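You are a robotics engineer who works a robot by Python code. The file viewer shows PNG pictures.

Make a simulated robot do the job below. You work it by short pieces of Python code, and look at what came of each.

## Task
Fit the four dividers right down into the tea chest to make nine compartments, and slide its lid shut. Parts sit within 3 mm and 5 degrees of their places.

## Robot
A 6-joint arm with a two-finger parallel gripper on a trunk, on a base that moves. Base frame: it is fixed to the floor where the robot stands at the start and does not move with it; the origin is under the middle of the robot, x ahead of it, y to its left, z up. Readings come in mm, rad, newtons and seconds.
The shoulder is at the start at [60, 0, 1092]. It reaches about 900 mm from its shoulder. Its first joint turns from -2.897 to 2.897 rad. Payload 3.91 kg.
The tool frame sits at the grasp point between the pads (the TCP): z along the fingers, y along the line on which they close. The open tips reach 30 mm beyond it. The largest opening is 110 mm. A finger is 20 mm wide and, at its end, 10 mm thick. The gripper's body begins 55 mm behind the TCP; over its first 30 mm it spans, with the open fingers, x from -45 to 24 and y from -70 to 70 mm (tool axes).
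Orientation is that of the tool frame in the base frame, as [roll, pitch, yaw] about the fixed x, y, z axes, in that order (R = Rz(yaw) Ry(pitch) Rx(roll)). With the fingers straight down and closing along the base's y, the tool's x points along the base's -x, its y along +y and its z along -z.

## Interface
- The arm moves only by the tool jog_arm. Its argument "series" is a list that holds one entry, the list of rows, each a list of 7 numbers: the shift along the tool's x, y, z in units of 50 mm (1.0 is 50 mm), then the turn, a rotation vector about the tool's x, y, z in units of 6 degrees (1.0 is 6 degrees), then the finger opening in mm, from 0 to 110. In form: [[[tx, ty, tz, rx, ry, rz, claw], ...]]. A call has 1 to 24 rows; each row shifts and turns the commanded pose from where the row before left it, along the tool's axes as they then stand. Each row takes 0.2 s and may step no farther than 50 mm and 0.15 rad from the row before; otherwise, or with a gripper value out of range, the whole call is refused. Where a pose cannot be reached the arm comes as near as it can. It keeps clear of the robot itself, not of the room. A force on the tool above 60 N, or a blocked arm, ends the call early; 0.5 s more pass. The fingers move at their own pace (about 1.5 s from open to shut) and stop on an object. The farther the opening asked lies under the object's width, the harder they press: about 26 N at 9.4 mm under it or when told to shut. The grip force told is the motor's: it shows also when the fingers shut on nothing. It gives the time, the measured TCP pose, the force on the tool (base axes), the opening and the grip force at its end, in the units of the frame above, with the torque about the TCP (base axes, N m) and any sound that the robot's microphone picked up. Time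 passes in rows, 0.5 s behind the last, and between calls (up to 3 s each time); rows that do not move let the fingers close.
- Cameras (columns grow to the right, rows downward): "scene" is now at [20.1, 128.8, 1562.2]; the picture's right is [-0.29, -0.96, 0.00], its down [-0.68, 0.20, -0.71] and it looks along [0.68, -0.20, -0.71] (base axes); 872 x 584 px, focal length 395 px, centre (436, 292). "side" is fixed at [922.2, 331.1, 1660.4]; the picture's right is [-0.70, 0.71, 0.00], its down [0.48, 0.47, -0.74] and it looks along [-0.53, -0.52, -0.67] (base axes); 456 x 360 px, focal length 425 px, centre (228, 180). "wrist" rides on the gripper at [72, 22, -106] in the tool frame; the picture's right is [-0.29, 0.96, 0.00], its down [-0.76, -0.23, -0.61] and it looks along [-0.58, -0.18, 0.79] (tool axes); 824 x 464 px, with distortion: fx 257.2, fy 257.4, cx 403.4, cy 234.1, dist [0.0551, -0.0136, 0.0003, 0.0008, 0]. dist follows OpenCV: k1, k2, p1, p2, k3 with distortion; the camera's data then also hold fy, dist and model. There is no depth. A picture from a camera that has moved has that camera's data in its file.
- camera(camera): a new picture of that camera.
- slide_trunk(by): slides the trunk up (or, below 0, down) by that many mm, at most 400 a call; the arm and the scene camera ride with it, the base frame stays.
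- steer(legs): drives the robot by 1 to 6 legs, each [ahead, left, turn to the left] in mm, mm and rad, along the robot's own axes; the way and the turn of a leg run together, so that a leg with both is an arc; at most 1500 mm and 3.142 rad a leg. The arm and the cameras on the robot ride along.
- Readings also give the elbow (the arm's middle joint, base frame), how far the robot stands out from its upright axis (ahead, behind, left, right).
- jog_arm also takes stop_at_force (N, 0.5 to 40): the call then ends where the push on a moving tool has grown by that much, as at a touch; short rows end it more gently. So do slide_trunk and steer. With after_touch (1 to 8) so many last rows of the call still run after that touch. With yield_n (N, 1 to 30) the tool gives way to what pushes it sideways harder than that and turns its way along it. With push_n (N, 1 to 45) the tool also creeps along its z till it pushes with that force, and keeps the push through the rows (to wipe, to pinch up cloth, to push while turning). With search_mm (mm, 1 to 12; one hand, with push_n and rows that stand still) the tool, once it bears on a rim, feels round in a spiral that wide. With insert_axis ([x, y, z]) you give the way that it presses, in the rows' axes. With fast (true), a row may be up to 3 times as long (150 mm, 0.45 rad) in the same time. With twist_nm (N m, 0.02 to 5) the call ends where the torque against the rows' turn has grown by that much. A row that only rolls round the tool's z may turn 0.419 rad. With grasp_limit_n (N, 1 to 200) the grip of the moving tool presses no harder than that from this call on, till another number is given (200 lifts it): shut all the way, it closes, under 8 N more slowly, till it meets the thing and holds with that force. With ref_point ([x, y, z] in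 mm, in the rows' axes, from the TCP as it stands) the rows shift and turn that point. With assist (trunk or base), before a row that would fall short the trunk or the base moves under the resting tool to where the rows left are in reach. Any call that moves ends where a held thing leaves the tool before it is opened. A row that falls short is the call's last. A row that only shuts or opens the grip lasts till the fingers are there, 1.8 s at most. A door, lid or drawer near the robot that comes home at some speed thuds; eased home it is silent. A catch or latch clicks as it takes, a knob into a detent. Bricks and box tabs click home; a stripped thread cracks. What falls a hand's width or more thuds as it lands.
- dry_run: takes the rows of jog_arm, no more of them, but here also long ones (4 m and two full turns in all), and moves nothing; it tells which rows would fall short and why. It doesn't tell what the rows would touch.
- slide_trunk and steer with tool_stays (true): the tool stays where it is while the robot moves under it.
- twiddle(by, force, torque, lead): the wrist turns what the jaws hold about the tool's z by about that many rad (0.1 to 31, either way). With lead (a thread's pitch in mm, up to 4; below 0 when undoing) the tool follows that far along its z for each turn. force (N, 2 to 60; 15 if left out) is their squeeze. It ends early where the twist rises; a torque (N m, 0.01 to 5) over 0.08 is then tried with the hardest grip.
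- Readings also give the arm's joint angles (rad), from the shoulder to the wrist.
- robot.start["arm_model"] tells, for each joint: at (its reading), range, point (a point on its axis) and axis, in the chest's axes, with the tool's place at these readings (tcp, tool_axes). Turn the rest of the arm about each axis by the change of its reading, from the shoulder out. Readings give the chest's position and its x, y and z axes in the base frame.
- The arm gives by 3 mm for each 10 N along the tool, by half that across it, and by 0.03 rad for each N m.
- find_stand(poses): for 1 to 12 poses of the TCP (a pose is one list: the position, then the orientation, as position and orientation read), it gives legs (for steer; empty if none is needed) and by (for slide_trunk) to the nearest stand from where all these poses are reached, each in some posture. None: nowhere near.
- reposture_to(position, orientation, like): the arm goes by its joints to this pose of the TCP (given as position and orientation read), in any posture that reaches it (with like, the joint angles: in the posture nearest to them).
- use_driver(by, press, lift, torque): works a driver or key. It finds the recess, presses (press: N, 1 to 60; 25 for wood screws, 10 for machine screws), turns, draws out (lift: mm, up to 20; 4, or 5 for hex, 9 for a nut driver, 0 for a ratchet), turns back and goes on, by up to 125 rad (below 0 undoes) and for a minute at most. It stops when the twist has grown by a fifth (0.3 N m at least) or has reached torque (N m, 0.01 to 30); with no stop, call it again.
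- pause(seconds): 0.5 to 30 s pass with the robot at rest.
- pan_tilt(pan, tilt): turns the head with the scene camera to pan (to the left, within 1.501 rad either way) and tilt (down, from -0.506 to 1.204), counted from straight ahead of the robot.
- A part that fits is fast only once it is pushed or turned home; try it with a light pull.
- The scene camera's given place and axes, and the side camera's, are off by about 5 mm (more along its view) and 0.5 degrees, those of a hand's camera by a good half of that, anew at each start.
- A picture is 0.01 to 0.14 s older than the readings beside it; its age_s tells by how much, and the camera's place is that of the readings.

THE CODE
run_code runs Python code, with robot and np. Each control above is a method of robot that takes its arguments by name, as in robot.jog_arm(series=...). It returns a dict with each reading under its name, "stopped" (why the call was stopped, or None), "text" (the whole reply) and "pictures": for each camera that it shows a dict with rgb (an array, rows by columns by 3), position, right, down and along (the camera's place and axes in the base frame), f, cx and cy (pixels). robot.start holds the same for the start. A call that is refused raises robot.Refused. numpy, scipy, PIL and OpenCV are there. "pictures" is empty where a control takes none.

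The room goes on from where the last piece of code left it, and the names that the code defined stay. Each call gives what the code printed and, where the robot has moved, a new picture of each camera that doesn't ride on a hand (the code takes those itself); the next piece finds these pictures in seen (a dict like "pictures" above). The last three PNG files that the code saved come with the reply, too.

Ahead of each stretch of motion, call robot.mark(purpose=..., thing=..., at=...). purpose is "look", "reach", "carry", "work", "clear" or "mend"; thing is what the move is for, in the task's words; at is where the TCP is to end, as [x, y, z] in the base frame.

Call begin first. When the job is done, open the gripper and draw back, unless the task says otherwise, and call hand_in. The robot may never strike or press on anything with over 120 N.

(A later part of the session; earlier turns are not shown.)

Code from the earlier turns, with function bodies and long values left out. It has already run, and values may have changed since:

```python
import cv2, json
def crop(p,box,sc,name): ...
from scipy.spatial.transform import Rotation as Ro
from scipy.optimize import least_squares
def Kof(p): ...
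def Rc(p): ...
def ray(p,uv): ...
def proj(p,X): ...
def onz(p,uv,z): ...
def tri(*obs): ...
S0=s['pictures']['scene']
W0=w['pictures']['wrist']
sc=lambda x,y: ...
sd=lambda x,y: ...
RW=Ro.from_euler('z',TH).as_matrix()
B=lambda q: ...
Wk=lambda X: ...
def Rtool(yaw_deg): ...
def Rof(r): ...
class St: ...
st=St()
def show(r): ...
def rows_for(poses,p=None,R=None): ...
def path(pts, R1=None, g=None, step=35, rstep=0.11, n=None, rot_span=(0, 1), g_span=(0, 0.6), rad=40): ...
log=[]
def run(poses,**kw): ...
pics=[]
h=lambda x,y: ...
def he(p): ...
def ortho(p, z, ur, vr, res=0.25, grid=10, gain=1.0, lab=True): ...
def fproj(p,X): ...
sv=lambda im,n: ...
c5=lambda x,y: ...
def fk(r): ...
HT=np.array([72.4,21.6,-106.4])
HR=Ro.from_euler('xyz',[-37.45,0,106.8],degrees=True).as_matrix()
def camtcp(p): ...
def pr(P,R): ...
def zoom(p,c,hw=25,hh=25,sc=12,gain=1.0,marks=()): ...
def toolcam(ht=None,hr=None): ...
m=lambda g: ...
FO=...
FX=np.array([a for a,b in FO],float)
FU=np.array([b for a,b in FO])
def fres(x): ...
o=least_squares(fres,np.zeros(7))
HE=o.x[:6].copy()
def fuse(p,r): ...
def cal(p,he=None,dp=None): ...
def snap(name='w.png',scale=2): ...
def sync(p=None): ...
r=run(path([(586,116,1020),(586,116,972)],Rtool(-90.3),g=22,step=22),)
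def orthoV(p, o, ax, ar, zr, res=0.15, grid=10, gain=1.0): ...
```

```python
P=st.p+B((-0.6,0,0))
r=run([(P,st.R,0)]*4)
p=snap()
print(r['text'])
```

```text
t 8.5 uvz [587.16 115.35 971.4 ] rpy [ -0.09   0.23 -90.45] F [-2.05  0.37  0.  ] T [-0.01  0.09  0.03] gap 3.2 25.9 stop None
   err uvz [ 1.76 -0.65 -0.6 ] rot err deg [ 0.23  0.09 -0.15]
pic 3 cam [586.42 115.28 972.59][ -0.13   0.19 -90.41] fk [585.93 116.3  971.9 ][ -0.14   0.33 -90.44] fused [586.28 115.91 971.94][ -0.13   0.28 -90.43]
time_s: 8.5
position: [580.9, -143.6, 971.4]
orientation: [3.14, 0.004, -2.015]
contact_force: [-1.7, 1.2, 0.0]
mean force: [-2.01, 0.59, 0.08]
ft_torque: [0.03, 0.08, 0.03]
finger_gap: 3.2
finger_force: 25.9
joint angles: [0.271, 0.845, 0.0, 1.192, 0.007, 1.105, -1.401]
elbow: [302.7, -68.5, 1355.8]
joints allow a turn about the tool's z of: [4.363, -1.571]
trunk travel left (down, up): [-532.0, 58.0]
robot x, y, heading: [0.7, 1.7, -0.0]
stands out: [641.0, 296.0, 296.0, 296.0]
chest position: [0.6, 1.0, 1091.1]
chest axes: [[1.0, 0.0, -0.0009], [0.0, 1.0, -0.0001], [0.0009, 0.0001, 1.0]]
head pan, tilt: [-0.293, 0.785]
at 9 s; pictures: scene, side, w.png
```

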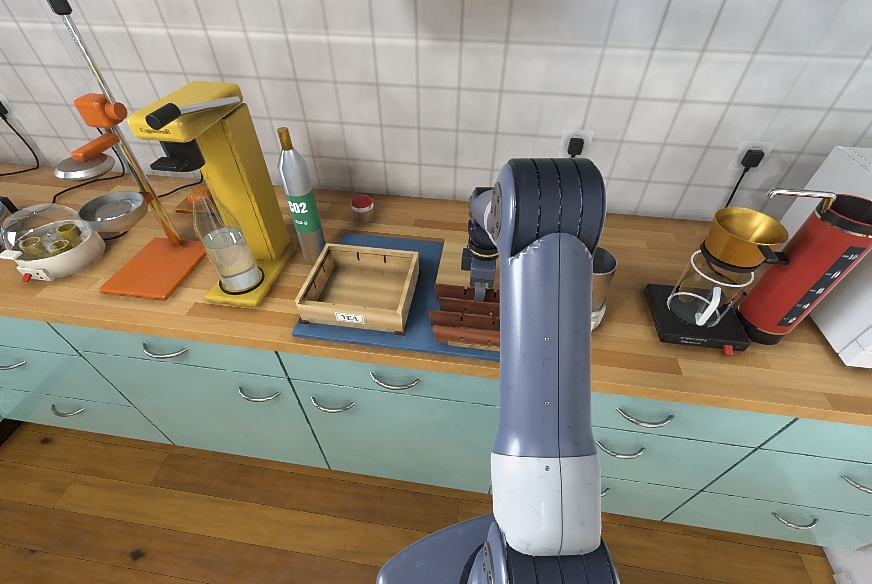

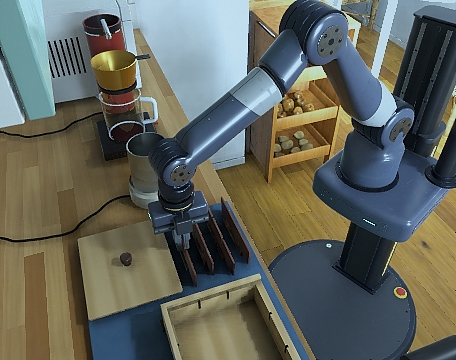

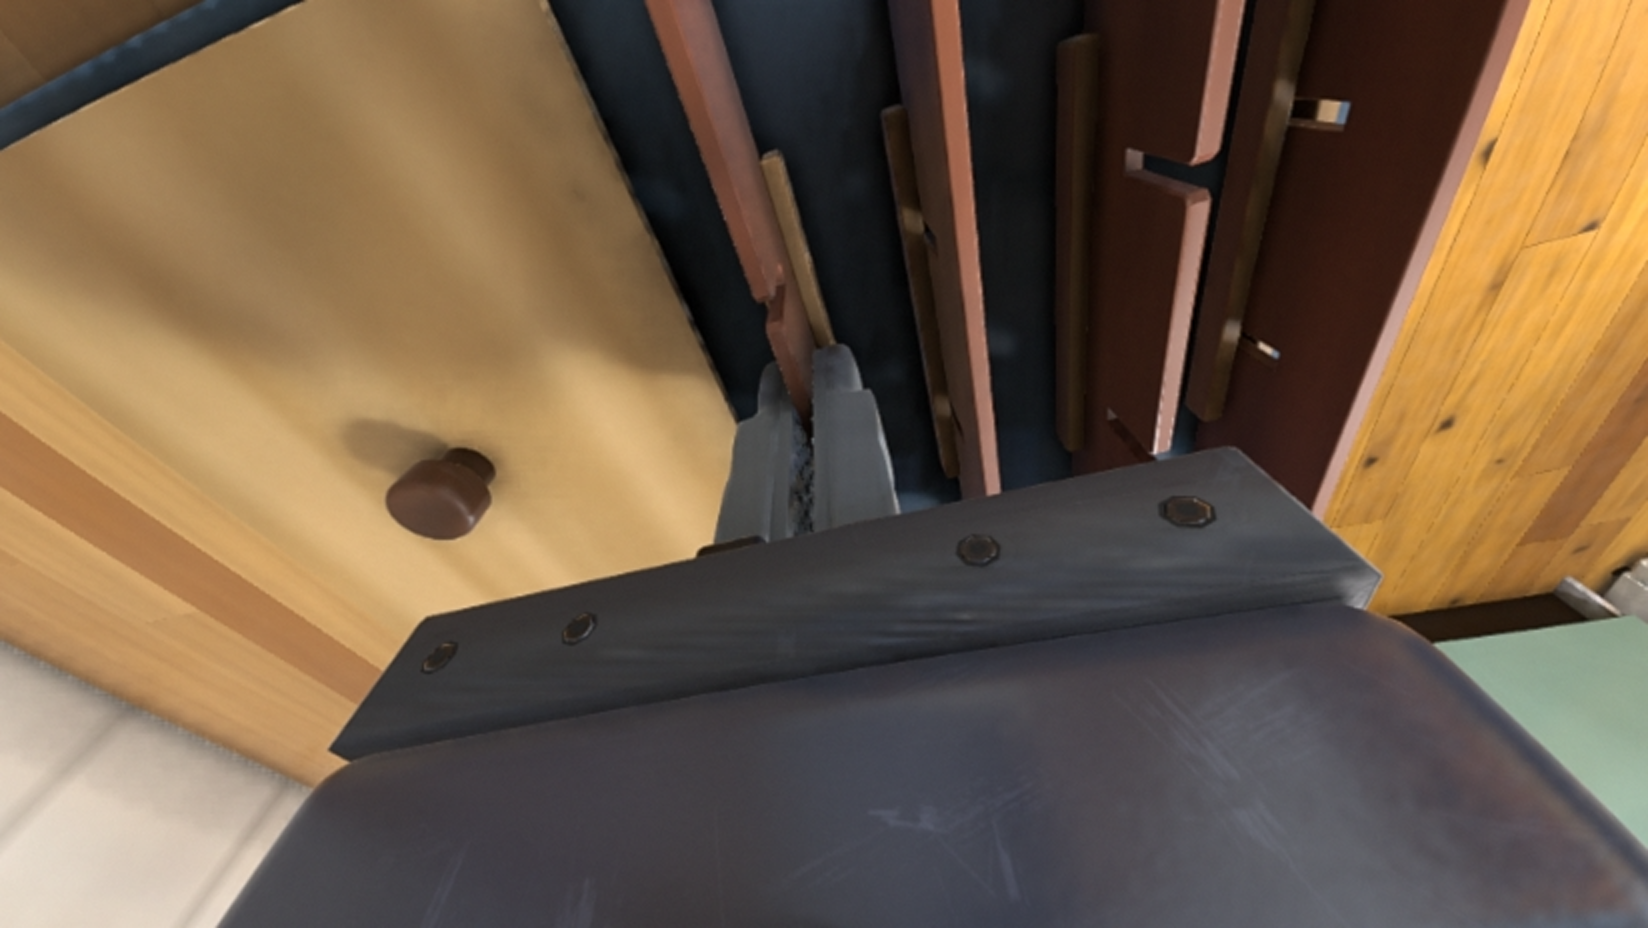

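```python
robot.mark(purpose='carry',thing='first long divider (slots up)',at=[float(x) for x in B((596,376,978))])
r=run(path([(585.3,116,1100),(590,340,1100)],Rtool(-90.2),step=30,rad=75))
p=snap()
```

```text
t 11.9 uvz [ 591.2   341.89 1100.1 ] rpy [  0.09   0.   -90.05] F [ 0.57 -0.28 -0.5 ] T [ 0.03 -0.02  0.03] gap 3.2 25.5 stop None
   err uvz [1.2  1.89 0.1 ] rot err deg [-0.   -0.09  0.15]
pic 4 cam [ 591.46  340.25 1100.24][ -0.04   0.05 -90.1 ] fk [ 590.56  340.09 1100.  ][ -0.14   0.03 -90.08] fused [ 590.87  340.48 1100.07][ -0.07   0.03 -90.08]
at 12 s; pictures: scene, side, w.png
```

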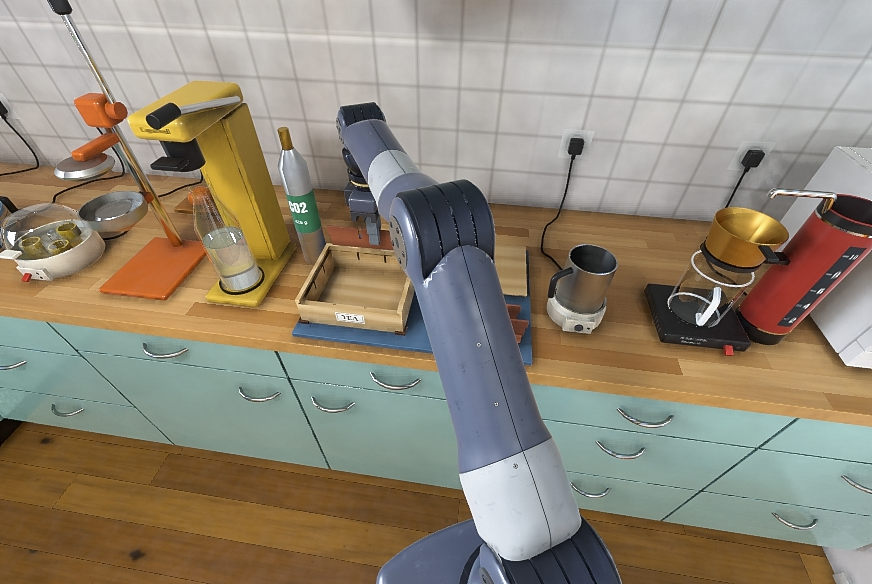

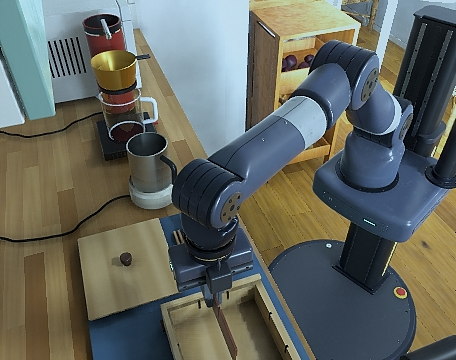

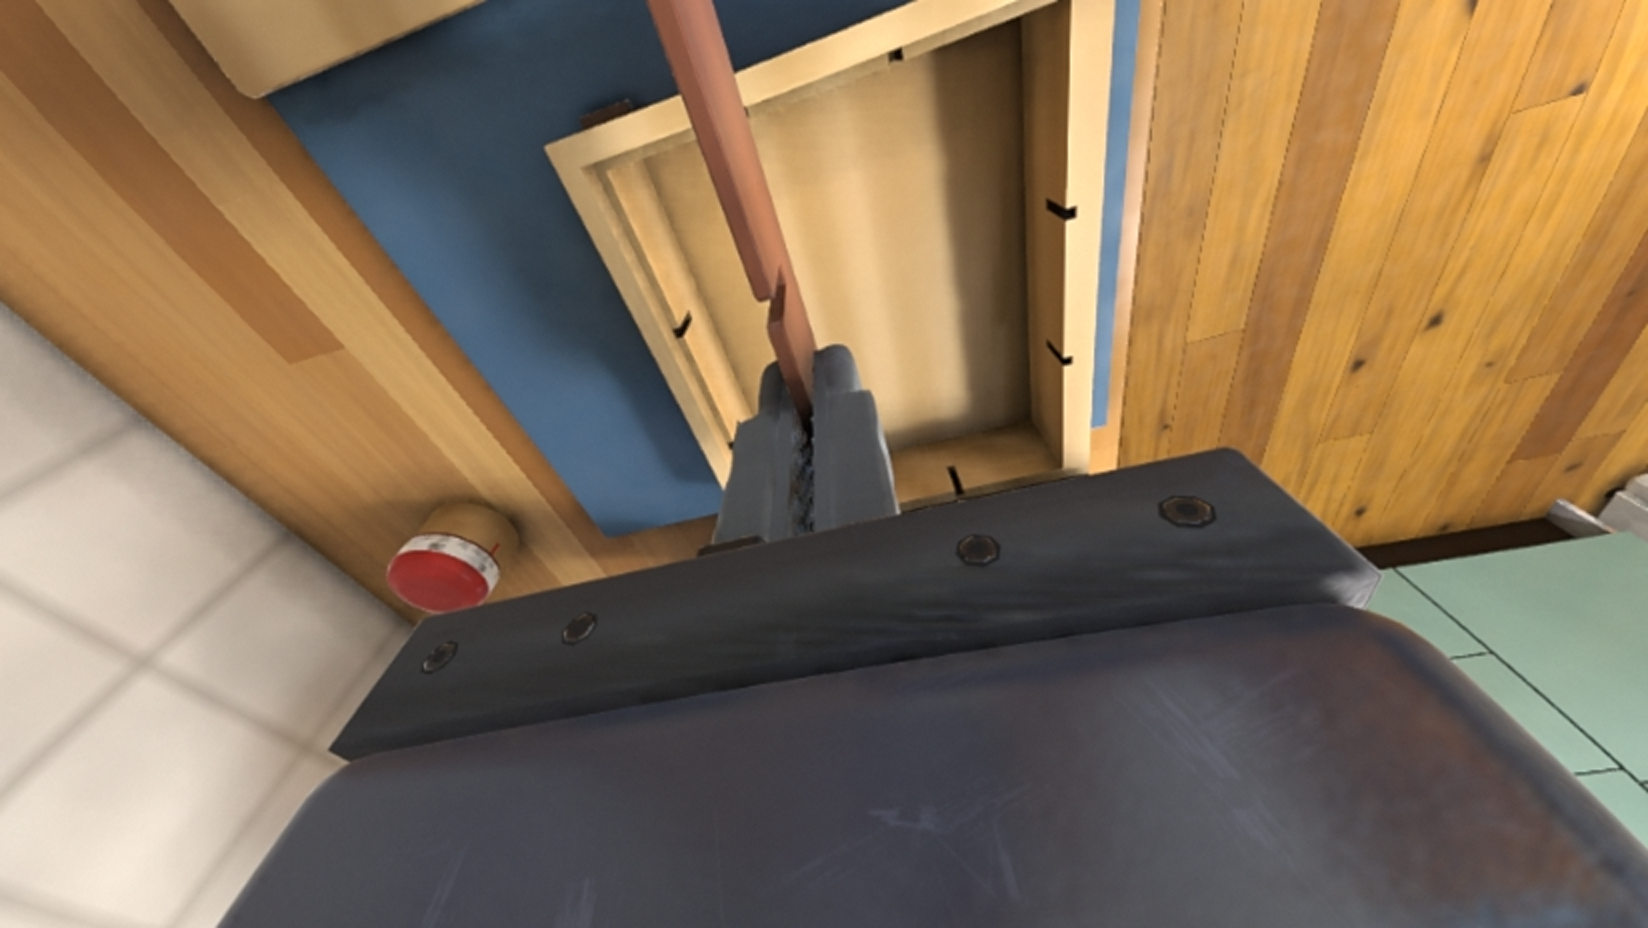

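```python
sv(ortho(cal(pics[4]),976,(460,680),(250,500),res=0.17,gain=1.0),'a.png')
q=pics[4]
sv(np.vstack([np.hstack([zoom(q,(448,27),20,16,12),zoom(q,(531,104),20,16,12),zoom(q,(530,176),20,16,12)]),np.hstack([zoom(q,(341,163),20,16,12),zoom(q,(478,242),20,16,12),zoom(q,(300,84),20,16,12)])]),'b.png')
```

```text
at 12 s; pictures: a.png, b.png
```

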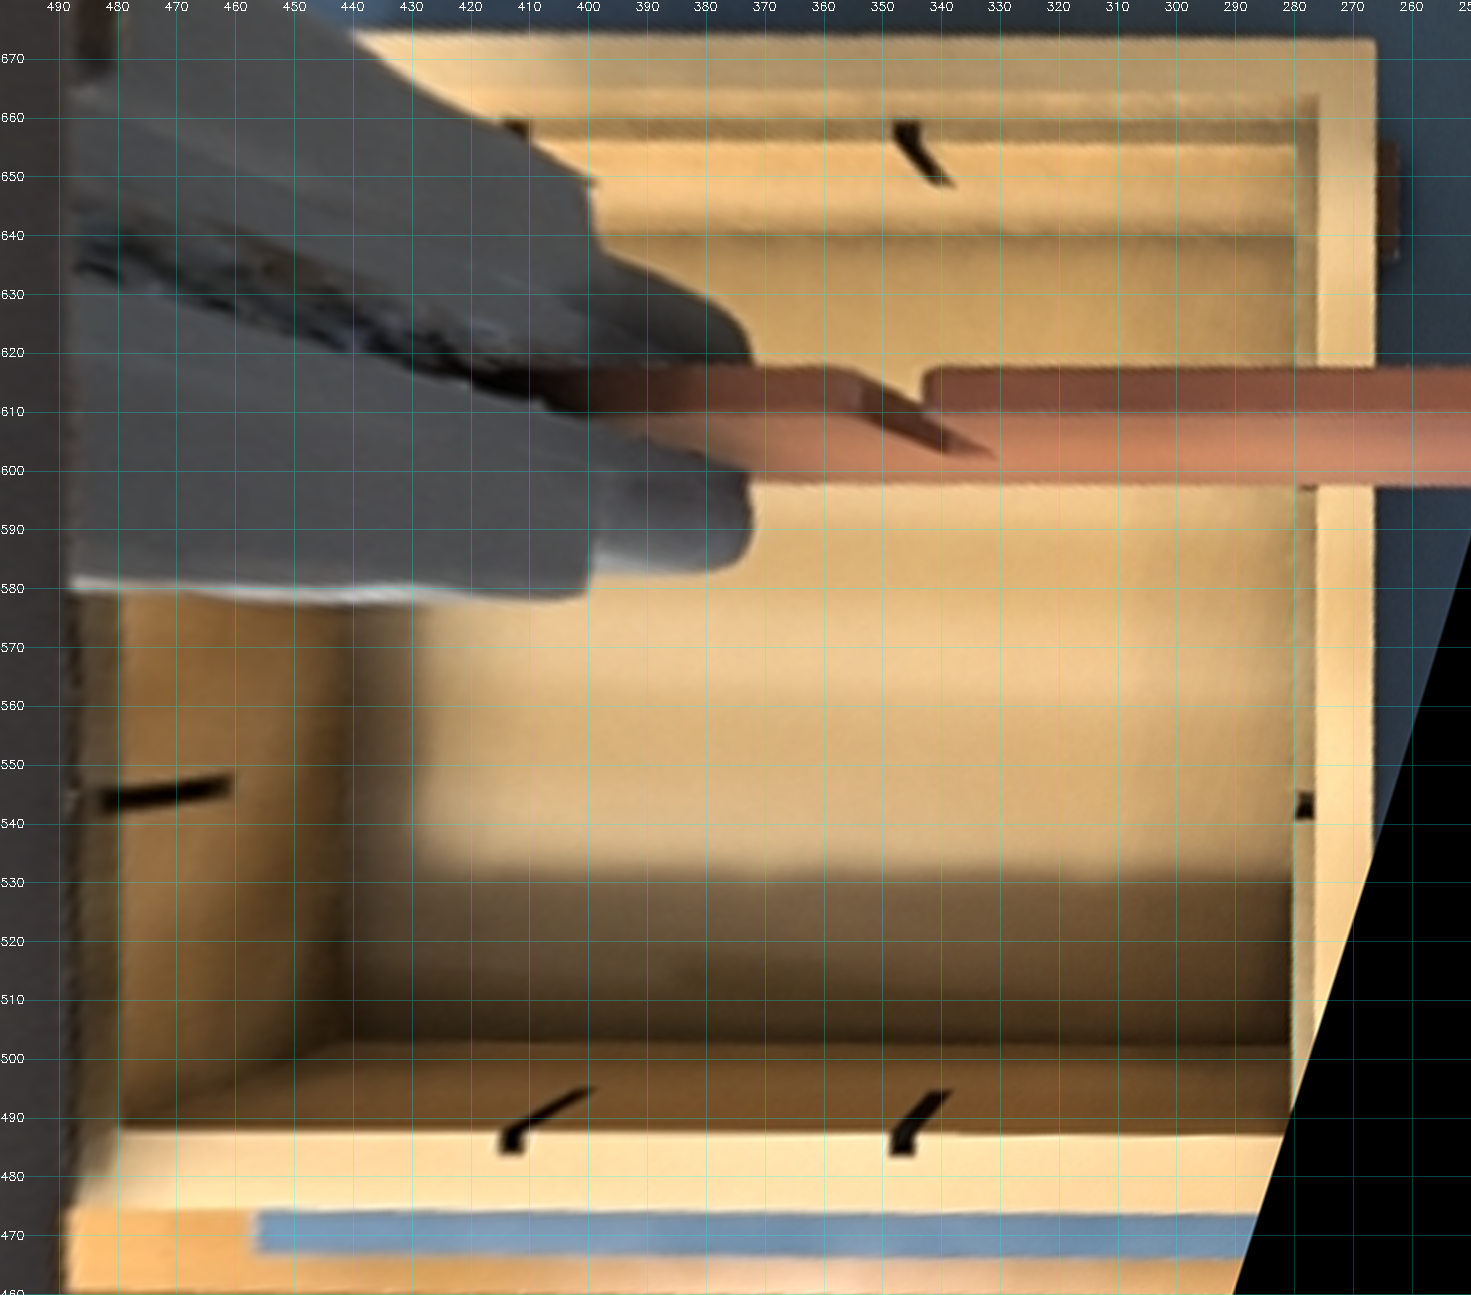

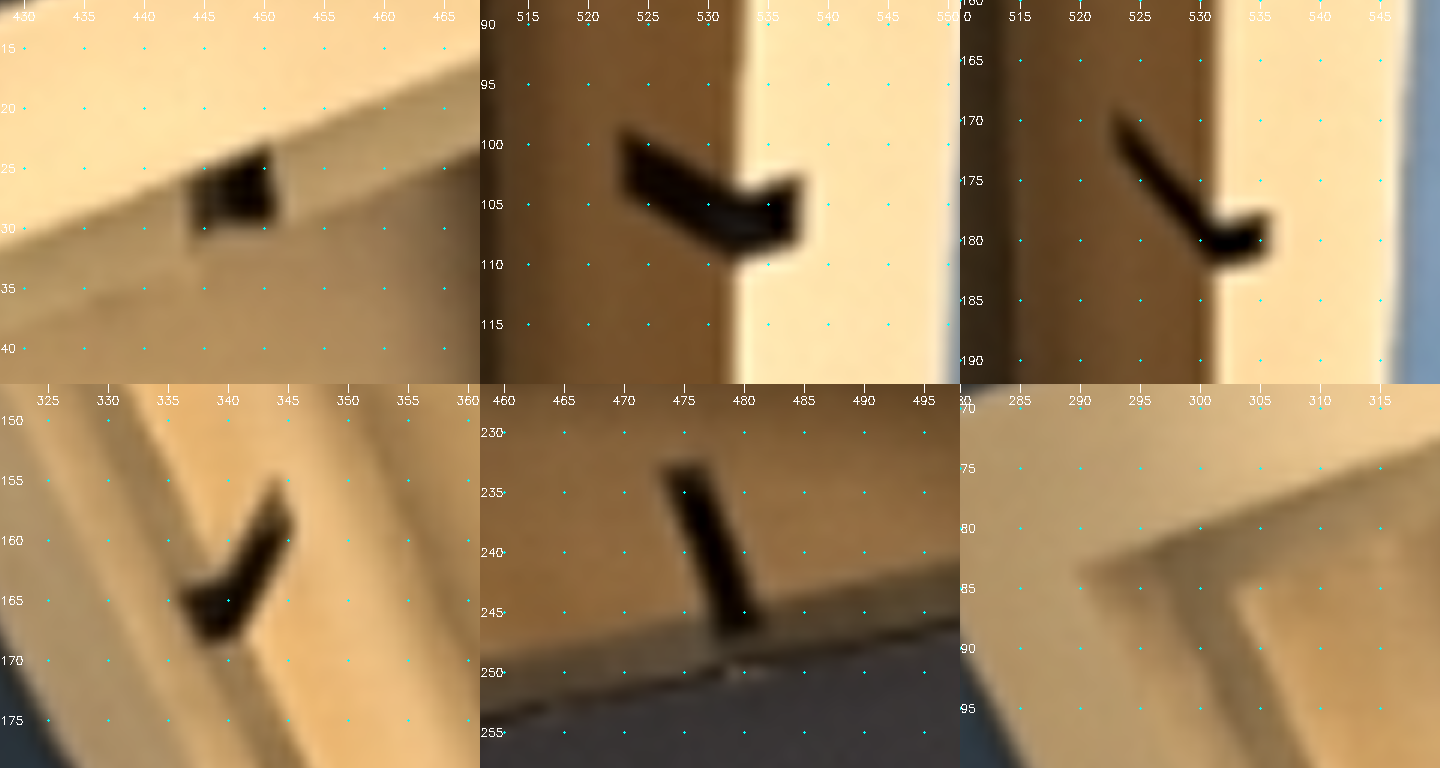

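```python
from scipy.ndimage import map_coordinates, gaussian_filter1d
PR={}  # name: [value, prior mean, sigma]
def addp(n,v,sg,mean=None): PR[n]=[float(v),float(v if mean is None else mean),sg]
for i in range(6): addp('he%d'%i,HE[i],3 if i<3 else .25,0)
addp('fg',.84,1); addp('bias',0,.3)
for n,v,sg in [('cu',571.8,5),('cv',379.5,5),('cz',976,5),('cyaw',-.22,1),('A',84.1,1),('Bh',99.5,1),('sa',28.05,1),('sb',33.15,1),('tw',13.6,1),('ht',12,4),('lp',4.1,1),('nw',4.8,1),('nd',4,1),('nh',20,3),
               ('H',48,2),('th',4,.15),('sw',5.2,.5),('Ll',102.5,2),('Ls',87.1,2),('zr',970,3),('sd',24,1.5)]: addp(n,v,sg)
for i,u in zip((1,2,3,4),(464,504.5,544.6,585.3)):
    addp('r%du'%i,u,3);addp('r%dv'%i,115.7,3);addp('r%dyaw'%i,-.25,.5)
def addheld(i,z=2.0):
    for n,v,sg in [('x',0.3,2),('y',0,.25),('z',z,2),('rx',0,.3),('ry',0,.6),('rz',0,.2)]: addp('h%d%s'%(i,n),v,sg)
addheld(4)
def vals(): return {k:v[0] for k,v in PR.items()}
def rz(d): c,s_=np.cos(np.radians(d)),np.sin(np.radians(d)); return np.array([[c,-s_,0],[s_,c,0],[0,0,1.]])
def rv(d): return cv2.Rodrigues(np.radians(np.array(d,float)))[0]
def toolpose(k,V):  # work frame
    P,R=pics[k]['pose']; d=[V['p%d_%d'%(k,j)] for j in range(6)]
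    return Wk(P)+d[:3], rv(d[3:])@RW.T@R
def campose(k,V):
    P,R=toolpose(k,V); he=[V['he%d'%j] for j in range(6)]
    return P+R@(HT+he[:3]), R@rv(he[3:])@HR
def pj(C,X):
    c=(X-C[0])@C[1]; x=c[:,0]/c[:,2];y=c[:,1]/c[:,2]
    k1,k2,p1,p2,_=W0['dist']; r2=np.minimum(x*x+y*y,4.); f=1+k1*r2+k2*r2*r2
    return np.stack([W0['f']*(x*f+2*p1*x*y+p2*(r2+2*x*x))+W0['cx'],W0['fy']*(y*f+p1*(r2+2*y*y)+2*p2*x*y)+W0['cy']],-1)
def calp(k,V=None):
    C=campose(k,V or vals()); q=dict(pics[k]); q['position']=B(C[0]); q['right'],q['down'],q['along']=(RW@C[1]).T; return q
def divpose(i,k,V):  # origin: top middle; x along, z up
    stt=pics[k]['state'][i]
    if stt=='rack': return np.array([V['r%du'%i],V['r%dv'%i],V['zr']]),rz(V['r%dyaw'%i]-90)
    if stt=='held':
        P,R=toolpose(k,V); g=lambda n:V['h%d%s'%(i,n)]
        return P+R@[g('x'),g('y'),g('z')],R@rv([g('rx'),g('ry'),g('rz')])@np.diag([1,-1,-1.])
    if stt=='in':
        c=np.array([V['cu'],V['cv'],V['cz']]);R=rz(V['cyaw']); g=lambda n:V['i%d%s'%(i,n)]
        o={4:(V['sa'],0),2:(-V['sa'],0),3:(0,V['sb']),1:(0,-V['sb'])}[i]
        return c+R@[o[0]+g('u'),o[1]+g('v'),g('z')],rz(V['cyaw']+g('yaw')+(-90 if i%2==0 else 180))
def model(k,V):
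    E={};BX=[]
    def add(n,F,a,b): E[n]=(F[0]+F[1]@a,F[0]+F[1]@b)
    F=(np.array([V['cu'],V['cv'],V['cz']]),rz(V['cyaw'])); A,Bh,tw,ht,lp,nw,nd,nh=[V[n] for n in('A','Bh','tw','ht','lp','nw','nd','nh')]
    if pics[k].get('chest'):
        sa,sb=V['sa'],V['sb']
        for j,(b0,b1) in enumerate([(-Bh+5,-sb-12),(-sb+9,sb-14),(sb+9,Bh-15)]):
            add('c_fi%d'%j,F,(-A,b0,0),(-A,b1,0)); add('c_bi%d'%j,F,(A,b0,0),(A,b1,0))
        for j,(b0,b1) in enumerate([(-A+5,-sa-12),(-sa+9,sa-14),(sa+9,A-12)]):
            add('c_ri%d'%j,F,(b0,-Bh,0),(b1,-Bh,0)); add('c_li%d'%j,F,(b0,Bh,0),(b1,Bh,0))
        add('c_fo',F,(-A-tw,-Bh+3,0),(-A-tw,Bh-30,0)); add('c_bo',F,(A+tw,-Bh,ht),(A+tw,Bh,ht))
        add('c_ro',F,(-A+20,-Bh-tw,ht),(A-30,-Bh-tw,ht)); add('c_lo',F,(-A+20,Bh+tw,ht),(A-30,Bh+tw,ht))
        if pics[k].get('lip'): add('c_rl',F,(-A,-Bh-lp,ht),(A-3,-Bh-lp,ht))
        for s1 in(-1,1):
            for s2 in(-1,1):
                for e in(-1,1):
                    add('c_nA%d%d%d'%(s1,s2,e),F,(s1*A,s2*sb+e*nw/2,-4),(s1*A,s2*sb+e*nw/2,-nh+4))
                    add('c_nB%d%d%d'%(s1,s2,e),F,(s2*sa+e*nw/2,s1*Bh,-4),(s2*sa+e*nw/2,s1*Bh,-nh+4))
                    add('c_tA%d%d%d'%(s1,s2,e),F,(s1*(A+1.2),s2*sb+e*nw/2,0),(s1*(A+nd-1.2),s2*sb+e*nw/2,0))
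                    add('c_tB%d%d%d'%(s1,s2,e),F,(s2*sa+e*nw/2,s1*(Bh+1.2),0),(s2*sa+e*nw/2,s1*(Bh+nd-1.2),0))
    for lo,hi in [((-A-tw,-Bh-tw,-55),(-A,Bh+tw,0)),((A,-Bh-tw,-55),(A+tw,Bh+tw,0)),((-A-tw,-Bh-tw,-55),(A+tw,-Bh,0)),((-A-tw,Bh,-55),(A+tw,Bh+tw,0)),((A+lp,-Bh-tw,0),(A+tw,Bh+tw,ht)),((-A-tw,-Bh-tw,0),(A+tw,-Bh-lp,ht)),((-A-tw,Bh+lp,0),(A+tw,Bh+tw,ht))]: BX.append(('c',F,lo,hi))
    for i in(1,2,3,4):
        if pics[k]['state'][i] is None: continue
        D=divpose(i,k,V); L=V['Ll'] if i%2==0 else V['Ls']; sp=V['sb'] if i%2==0 else V['sa']; t=V['th']/2;H=V['H'];w=V['sw']/2;n='d%d'%i
        BX.append((n,D,(-L,-t,-H),(L,t,0)))
        if i in pics[k].get('skip',()): continue
        cy=((campose(k,V)[0]-D[0])@D[1])[1]; sy=pics[k].setdefault('sy%d'%i,np.sign(cy))
        for j,(x0,x1) in enumerate([(-L+8,-sp-8),(-sp+8,sp-8),(sp+8,L-8)]):
            add(n+'_tf%d'%j,D,(x0,-sy*t,0),(x1,-sy*t,0)); add(n+'_tn%d'%j,D,(x0,sy*t,0),(x1,sy*t,0))
            if pics[k]['state'][i]=='held' and not pics[k].get('nobot'): add(n+'_bn%d'%j,D,(x0,sy*t,-H),(x1,sy*t,-H))
        for s1 in(-1,1):
            if pics[k]['state'][i]!='in': add(n+'_e%d'%s1,D,(s1*L,-t*.4,0),(s1*L,t*.4,0))
            for e in(-1,1):
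                z0,z1=((-4,-V['sd']+9) if i%2==0 else (-H+V['sd']-2,-H+(12 if pics[k]['state'][i]=='rack' else 5)))
                add(n+'_s%d%d'%(s1,e),D,(s1*sp+e*w,sy*t,z0),(s1*sp+e*w,sy*t,z1))
    T=toolpose(k,V); g=pics[k]['r']['finger_gap']/2
    for s1 in(-1,1):
        for lo,hi in [((-10,g,-60),(10,g+11,30)),((-12,g,-60),(12,g+17,5))]:
            lo,hi=np.array(lo,float),np.array(hi,float)
            if s1<0: lo[1],hi[1]=-hi[1],-lo[1]
            BX.append(('g',T,lo,hi))
    for b in pics[k].get('boxes',()): BX.append(b)
    return E,BX
BODY=np.zeros((464,824),np.uint8); cv2.fillPoly(BODY,[(np.array([(205,928),(320,745),(420,608),(1235,438),(1395,570),(1385,600),(1440,625),(1648,870),(1648,928)])/2).astype(np.int32)],1)
def hit(o,X,F,lo,hi):
    a=(o-F[0])@F[1]; d=(X-F[0])@F[1]-a; d[np.abs(d)<1e-9]=1e-9
    t0=(lo-a)/d;t1=(hi-a)/d; tn=np.minimum(t0,t1).max(1);tf=np.maximum(t0,t1).min(1)
    return (tn<tf)&(tn<1)&(tf>0)
def measure(k,rng=2.0):
    V=vals();E,BX=model(k,V);C=campose(k,V);p=pics[k];lin=(p['rgb']/255.)**2.2;out=[]
    for n,(a,b) in E.items():
        if any(n.startswith(x) for x in p.get('drop',())): continue
        ts=np.linspace(0,1,120);X=a+np.outer(ts,b-a)
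        if ((X-C[0])@C[1])[:,2].max()<10: continue
        uv=pj(C,X);ok=(uv[:,0]>5)&(uv[:,0]<818)&(uv[:,1]>4)&(uv[:,1]<458)&(((X-C[0])@C[1])[:,2]>10)
        ok[ok]&=BODY[uv[ok,1].astype(int),uv[ok,0].astype(int)]==0
        for nm,F,lo,hi in BX:
            mg=-0.15 if n.startswith(nm+'_') else 2.0
            ok&=~hit(C[0],X,F,np.array(lo)-mg,np.array(hi)+mg)
        if ok.sum()<12: continue
        tg=np.gradient(uv,axis=0);ln=np.linalg.norm(tg,axis=1);nr=np.stack([-tg[:,1],tg[:,0]],-1)/ln[:,None]
        Lp=ln[ok].sum()
        if ('_n' in n or '_s' in n):
            if Lp<3.5 or ok.sum()<60: continue
            twin=n[:-2]+'1' if n.endswith('-1') else n[:-1]+'-1'
            if twin in E:
                sep=abs((pj(C,(E[twin][0]+E[twin][1])[None]/2)[0]-uv[60])@nr[60])
                if sep<2.6: continue
        idx=np.where(ok)[0]; off=np.arange(-rng-1.5,rng+1.51,.1)
        for ch in np.array_split(idx,int(np.clip(Lp//18,1,4))):
            Q=uv[ch][:,None]+nr[ch][:,None]*off[None,:,None]
            pf=np.stack([map_coordinates(lin[...,c],[Q[...,1],Q[...,0]],order=1).mean(0) for c in range(3)],-1)
            g=gaussian_filter1d(pf,5,axis=0,order=1,mode='nearest')*10; mag=np.linalg.norm(g,axis=1)
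            j=15+np.argmax(mag[15:-15])
            if j<=15 or j>=len(off)-16: continue
            con=mag[j]/(np.linalg.norm(pf[j])+.02)
            if con<0.05: continue
            d=off[j]+.1*.5*(mag[j-1]-mag[j+1])/(mag[j-1]-2*mag[j]+mag[j+1])
            m_=ch[len(ch)//2]; sg=0.22 if ln[ch].sum()>6 else .32
            if con<.12: sg*=1.6
            out.append((n,ts[m_],uv[m_]+nr[m_]*d,nr[m_],np.sign(g[j].sum()),sg))
    p['meas']=out
def picres(k,V):
    M=pics[k]['meas']
    if not M: return np.zeros(0)
    E,_=model(k,V);C=campose(k,V)
    X=np.array([E[m[0]][0]*(1-m[1])+E[m[0]][1]*m[1] for m in M])
    return (((pj(C,X)-[m[2] for m in M])*[m[3] for m in M]).sum(1)-V['bias']*np.array([m[4] for m in M]))/[m[5] for m in M]
def fingres(V):
    he=[V['he%d'%j] for j in range(6)];X=FX.copy();X[:,1]+=np.sign(X[:,1])*V['fg']
    return ((pj((HT+he[:3],rv(he[3:])@HR),X)-FU)/.5).ravel()
def reg(k,state,**kw):
    pics[k]['state']=dict(zip((1,2,3,4),state));pics[k].update(kw)
    for j in range(6): addp('p%d_%d'%(k,j),0,.3 if j<3 else .05)
def solve(ks,free=None,it=3):
    names=[n for n in PR if (n[0]!='p' or int(n[1:].split('_')[0]) in ks) and (free is None or free(n))]
    for _ in range(it):
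        V=vals();Hs=np.diag([1/PR[n][2]**2 for n in names]);g=np.array([(V[n]-PR[n][1])/PR[n][2]**2 for n in names])
        for k in list(ks)+[None]:
            f=(lambda V:picres(k,V)) if k is not None else fingres
            r0=f(V)
            if len(r0)==0: continue
            J=np.zeros((len(r0),len(names)))
            for j,n in enumerate(names):
                if n[0]=='p' and (k is None or not n.startswith('p%d_'%k)): continue
                if k is not None and n[0] in 'rhi' and n[1:2].isdigit() and pics[k]['state'][int(n[1])]!={'r':'rack','h':'held','i':'in'}[n[0]]: continue
                V2=dict(V);V2[n]+=1e-3;J[:,j]=(f(V2)-r0)/1e-3
            w=1/(1+(r0/2)**2);Hs+=J.T@(J*w[:,None]);g+=J.T@(w*r0)
        dx=-np.linalg.solve(Hs,g)
        for n,d in zip(names,dx): PR[n][0]+=d
    return dict(zip(names,np.sqrt(np.diag(np.linalg.inv(Hs)))))
def overlay(k,name,box=(200,0,824,300),sc=2.6):
    V=vals();E,_=model(k,V);C=campose(k,V);x0,y0,x1,y1=box
    o=cv2.warpAffine(np.ascontiguousarray(pics[k]['rgb']),np.array([[sc,0,-x0*sc],[0,sc,-y0*sc]]),(int((x1-x0)*sc),int((y1-y0)*sc)),flags=cv2.INTER_CUBIC)
    for m,r_ in zip(pics[k]['meas'],picres(k,V)):
        c=(m[2]-(x0,y0))*sc;t=np.array([m[3][1],-m[3][0]])*6
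        cv2.line(o,tuple(np.round((c-t)*16).astype(int).tolist()),tuple(np.round((c+t)*16).astype(int).tolist()),(0,255,0) if abs(r_)<2.5 else (255,0,255),1,cv2.LINE_AA,4)
    sv(o,name)
def report(sig,f=lambda n:n[0]!='p'):
    print(' '.join('%s=%.2f(%.2f)'%(n,PR[n][0],sig[n]) for n in sig if f(n)))
for k in(0,1,2): reg(k,['rack']*4)
reg(3,['rack']*3+['held'],nobot=True); reg(4,[None]*3+['held'],chest=True,lip=True)
import time;t0=time.time()
for rg in(2.5,1.8,1.5):
    for k in range(5): measure(k,rg)
    sig=solve(range(5),it=2)
report(sig);print(time.time()-t0)
V=vals()
for k in range(5): r_=picres(k,V);print(k,len(r_),np.median(np.abs(r_)),np.array([V['p%d_%d'%(k,j)] for j in range(6)]))
overlay(4,'a.png');overlay(3,'b.png');overlay(0,'c.png')
```

```text
he0=-2.64(0.35) he1=-2.14(0.25) he2=2.27(0.62) he3=0.24(0.06) he4=-0.22(0.06) he5=-0.03(0.10) fg=0.75(0.21) bias=0.09(0.02) cu=571.47(0.37) cv=378.89(0.55) cz=977.36(0.95) cyaw=-0.24(0.12) A=83.65(0.27) Bh=98.82(0.32) sa=27.78(0.07) sb=32.93(0.10) tw=12.98(0.08) ht=10.80(0.36) lp=4.03(0.08) nw=5.08(0.14) nd=4.00(1.00) nh=19.99(3.00) H=49.14(1.52) th=3.44(0.02) sw=4.95(0.06) Ll=101.16(0.24) Ls=86.02(0.27) zr=970.84(0.66) sd=24.01(1.50) r1u=465.28(0.27) r1v=115.80(0.41) r1yaw=-0.13(0.11) r2u=505.55(0.23) r2v=115.40(0.37) r2yaw=-0.21(0.11) r3u=545.41(0.21) r3v=115.39(0.38) r3yaw=-0.24(0.11) r4u=585.55(0.22) r4v=115.31(0.38) r4yaw=-0.26(0.11) h4x=0.63(0.43) h4y=0.06(0.19) h4z=-0.81(1.00) h4rx=-0.21(0.21) h4ry=0.02(0.51) h4rz=-0.00(0.13)
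1.3941946029663086
0 54 0.38787700613886356 [ 0.01  0.15  0.44  0.   -0.01  0.05]
1 65 0.4888140579648713 [-0.1   0.04 -0.4  -0.   -0.01 -0.03]
2 70 0.7211713067700836 [ 0.26 -0.02  0.13  0.02  0.02 -0.02]
3 65 0.7318133666266988 [-0.19 -0.17 -0.18  0.01  0.01  0.01]
4 70 0.25936560915502876 [ 0.    0.   -0.   -0.02 -0.01  0.  ]
at 12 s; pictures: a.png, b.png, c.png
```

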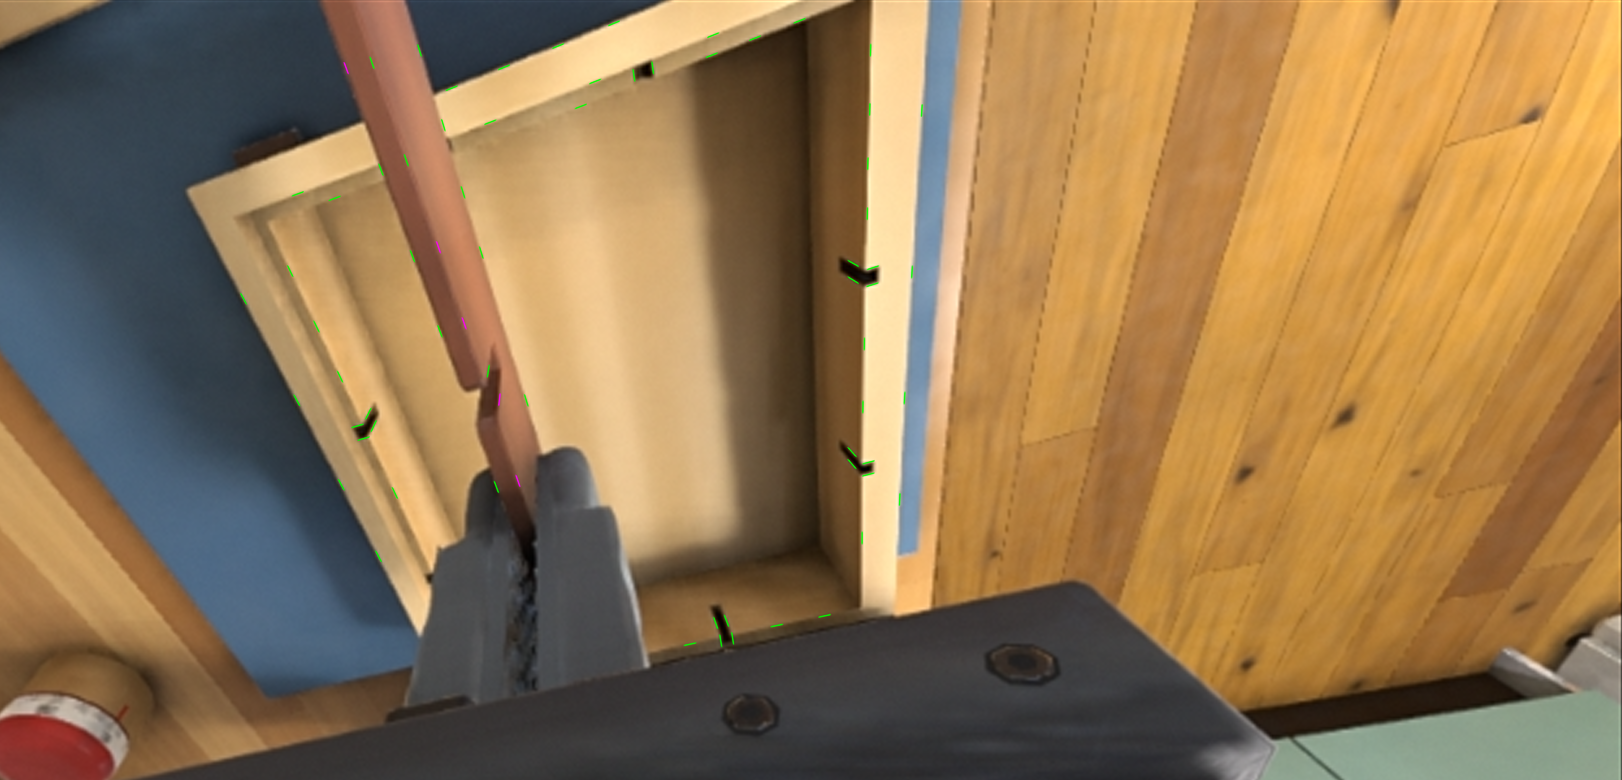

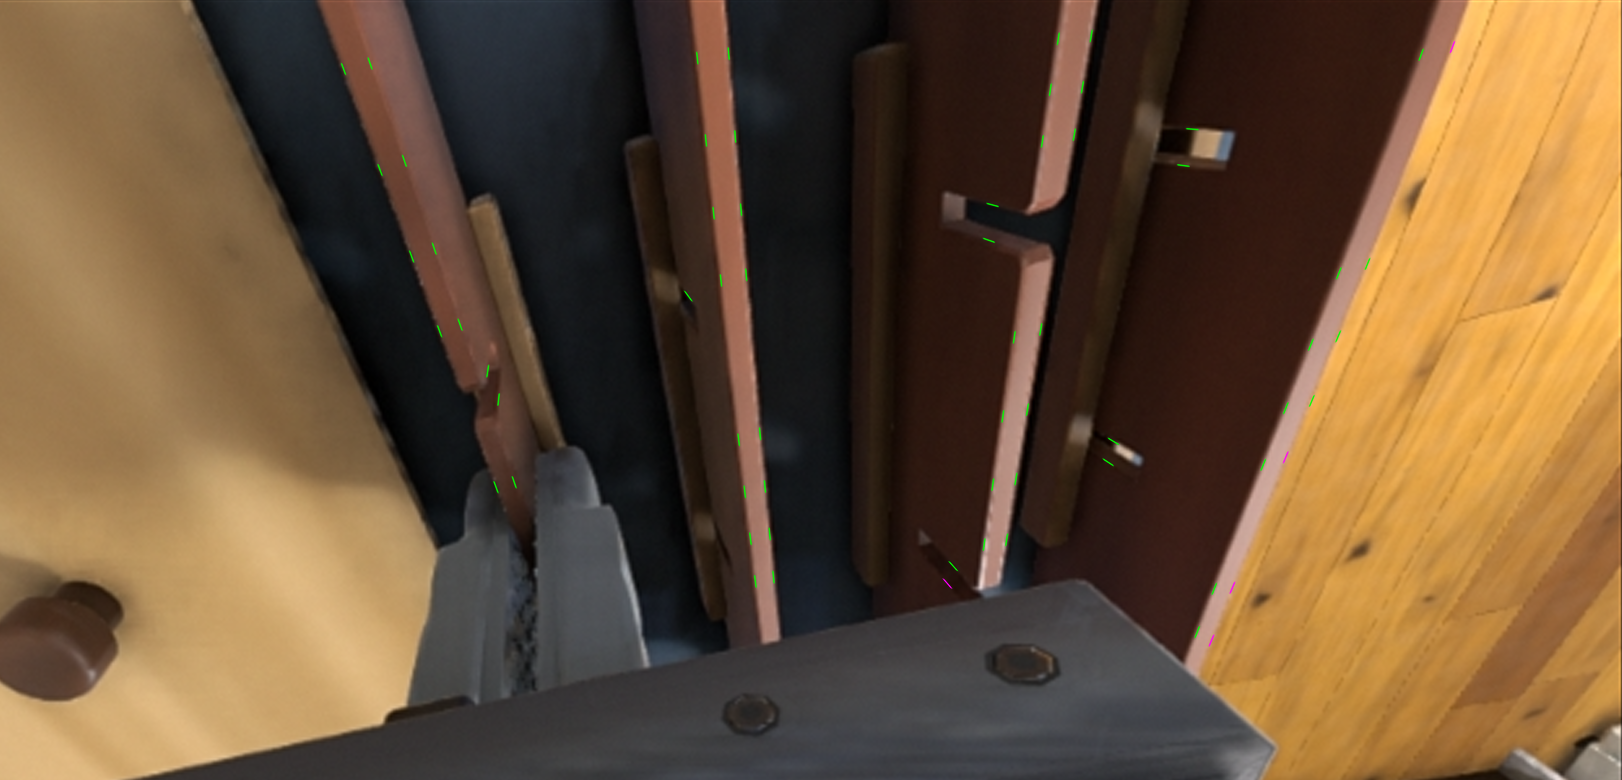

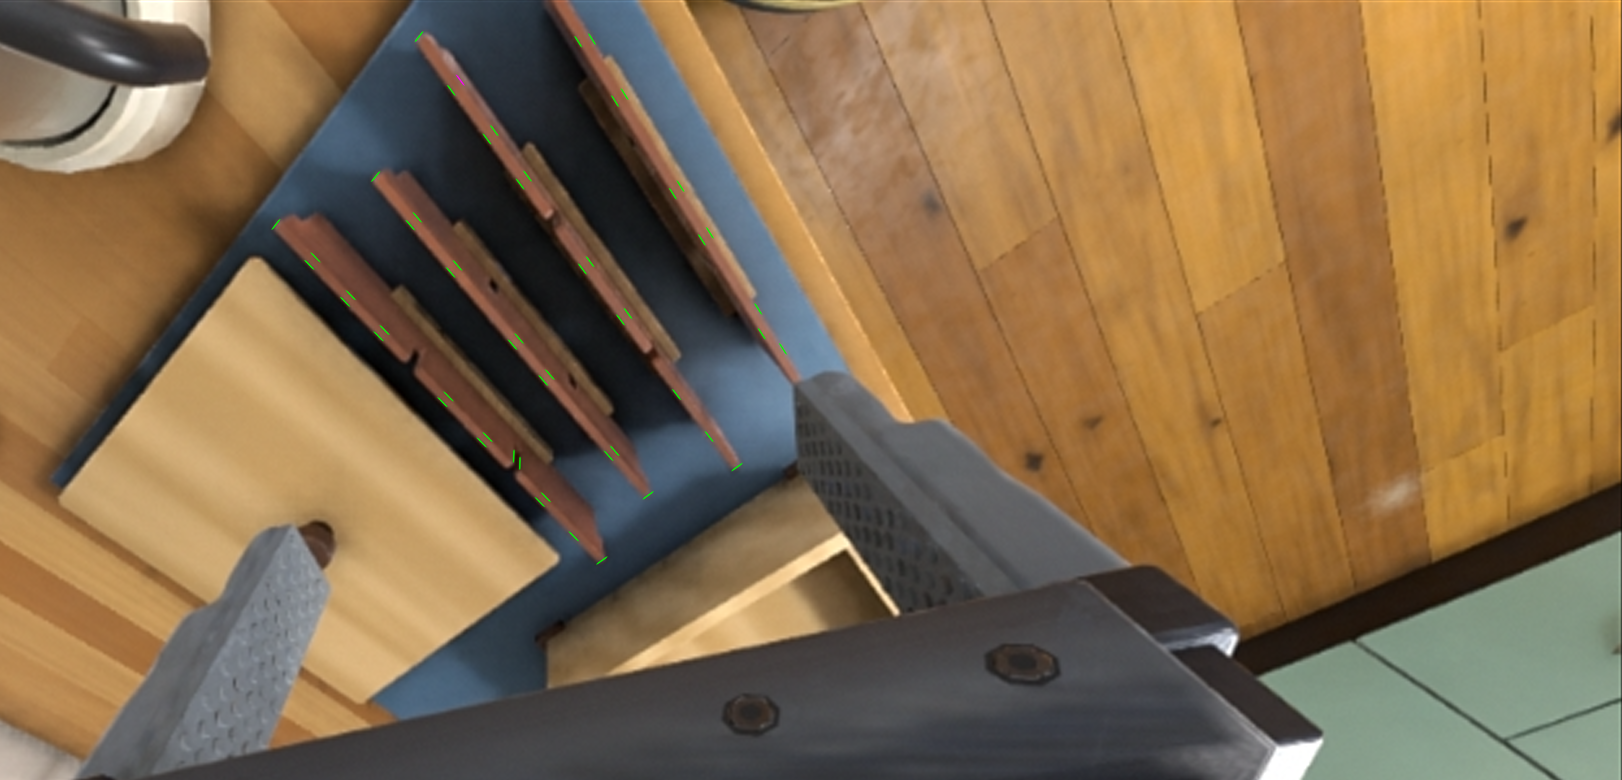

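```python
def heldprior(i,k):
    V=vals();P,R=toolpose(k,V);Dp=np.array([V['r%du'%i],V['r%dv'%i],V['zr']]);DR=rz(V['r%dyaw'%i]-90)
    t=R.T@(Dp-P);w=np.degrees(Ro.from_matrix(R.T@DR@np.diag([1,-1,-1.])).as_rotvec());print('held prior',t,w)
    for n,v,sg in [('x',t[0],.3),('y',0,.25),('z',t[2],.3),('rx',0,.2),('ry',w[1],.1),('rz',0,.15)]: addp('h%d%s'%(i,n),v,sg)
heldprior(4,3)
sig=solve(range(5),it=3);report(sig)
def goal(i,dz,du=0,dv=0,dyaw=0):
    # tool pose that puts the divider's top dz above the ledge in its place
    V=vals();c=np.array([V['cu'],V['cv'],V['cz']]);o={4:(V['sa'],0),2:(-V['sa'],0),3:(0,V['sb']),1:(0,-V['sb'])}[i]
    Dp=c+rz(V['cyaw'])@[o[0]+du,o[1]+dv,dz];DR=rz(V['cyaw']+dyaw+(-90 if i%2==0 else 180));g=lambda n:V['h%d%s'%(i,n)]
    R=DR@np.diag([1,-1,-1.])@rv([g('rx'),g('ry'),g('rz')]).T
    return Dp-R@[g('x'),g('y'),g('z')],RW@R
def offs(i,k):
    V=vals();D=divpose(i,k,V);c=np.array([V['cu'],V['cv'],V['cz']]);Rc_=rz(V['cyaw']);o={4:(V['sa'],0),2:(-V['sa'],0),3:(0,V['sb']),1:(0,-V['sb'])}[i]
    L=V['Ll'] if i%2==0 else V['Ls'];R0=rz(-90 if i%2==0 else 180)
    for nm,q in [('ear+',(L,0,-20)),('ear-',(-L,0,-20)),('bottom mid',(0,0,-48))]:
        X=Rc_.T@(D[0]+D[1]@q-c);X0=R0@q+[o[0],o[1],0];print('  ',nm,'off',(X-X0)[:2],'z over ledge %.1f'%X[2])
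P,R=goal(4,55);print(pr(B(P),R))
r=run(path([P+(0,0,28),P],R,step=18,rad=25))
p=snap()
reg(5,[None]*3+['held'],chest=True)
for rg in(2.5,1.5):
    measure(5,rg);sig=solve(range(6),it=2)
report(sig);offs(4,5);overlay(5,'w.png');V=vals();print([V['p5_%d'%j] for j in range(6)])
```

```text
held prior [0.43 0.53 0.91] [ 0.14  0.29 -0.17]
he0=-2.71(0.33) he1=-2.11(0.24) he2=2.52(0.59) he3=0.25(0.06) he4=-0.22(0.06) he5=-0.03(0.09) fg=0.69(0.20) bias=0.09(0.02) cu=571.47(0.37) cv=378.91(0.53) cz=977.23(0.92) cyaw=-0.24(0.11) A=83.61(0.27) Bh=98.77(0.32) sa=27.77(0.07) sb=32.91(0.10) tw=12.98(0.08) ht=10.79(0.36) lp=4.02(0.08) nw=5.08(0.14) nd=4.00(1.00) nh=19.99(3.00) H=49.89(1.26) th=3.44(0.02) sw=4.94(0.06) Ll=101.16(0.24) Ls=86.01(0.27) zr=970.60(0.62) sd=24.01(1.50) r1u=465.30(0.27) r1v=115.85(0.38) r1yaw=-0.13(0.11) r2u=505.54(0.23) r2v=115.46(0.35) r2yaw=-0.21(0.10) r3u=545.40(0.21) r3v=115.46(0.36) r3yaw=-0.24(0.10) r4u=585.54(0.22) r4v=115.37(0.36) r4yaw=-0.26(0.10) h4x=0.26(0.19) h4y=-0.11(0.13) h4z=0.69(0.28) h4rx=-0.17(0.16) h4ry=0.29(0.10) h4rz=0.01(0.10)
[ 599.13  379.05 1032.93][  0.17   0.29 -90.23]
t 13.8 uvz [ 601.05  379.69 1031.7 ] rpy [  0.38   0.57 -90.11] F [-0.31  0.19  0.  ] T [ 0.01 -0.    0.01] gap 3.2 26.3 stop None
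   err uvz [ 1.92  0.64 -1.23] rot err deg [ 0.28 -0.21  0.12]
pic 5 cam [ 600.98  379.09 1031.59][  0.4    0.5  -90.15] fk [ 600.63  380.55 1032.84][  0.39   0.57 -89.98] fused [ 600.79  380.09 1032.36][  0.39   0.56 -90.04]
he0=-2.96(0.31) he1=-2.12(0.23) he2=2.55(0.58) he3=0.25(0.06) he4=-0.14(0.05) he5=-0.04(0.09) fg=0.66(0.20) bias=0.07(0.02) cu=571.58(0.26) cv=378.34(0.40) cz=977.44(0.73) cyaw=-0.22(0.10) A=83.46(0.21) Bh=98.52(0.26) sa=27.74(0.07) sb=32.84(0.08) tw=12.99(0.07) ht=10.82(0.19) lp=4.02(0.08) nw=4.93(0.07) nd=4.00(1.00) nh=20.01(3.00) H=49.85(1.24) th=3.46(0.02) sw=4.96(0.06) Ll=101.15(0.23) Ls=85.99(0.26) zr=970.50(0.61) sd=24.02(1.50) r1u=465.33(0.27) r1v=115.76(0.37) r1yaw=-0.17(0.10) r2u=505.55(0.23) r2v=115.41(0.34) r2yaw=-0.24(0.10) r3u=545.39(0.21) r3v=115.40(0.35) r3yaw=-0.24(0.10) r4u=585.53(0.22) r4v=115.31(0.36) r4yaw=-0.24(0.10) h4x=0.24(0.18) h4y=-0.11(0.13) h4z=0.67(0.28) h4rx=-0.17(0.16) h4ry=0.29(0.10) h4rz=0.02(0.10)
   ear+ off [1.81 1.94] z over ledge 33.9
   ear- off [1.3  1.94] z over ledge 34.7
   bottom mid off [1.65 2.06] z over ledge 6.3
[np.float64(-0.09177492537538545), np.float64(0.24081598096597898), np.float64(0.025536875516402636), np.float64(-0.030722068626595423), np.float64(0.0032219522383131367), np.float64(-0.019029403352866105)]
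at 14 s; pictures: scene, side, w.png
```

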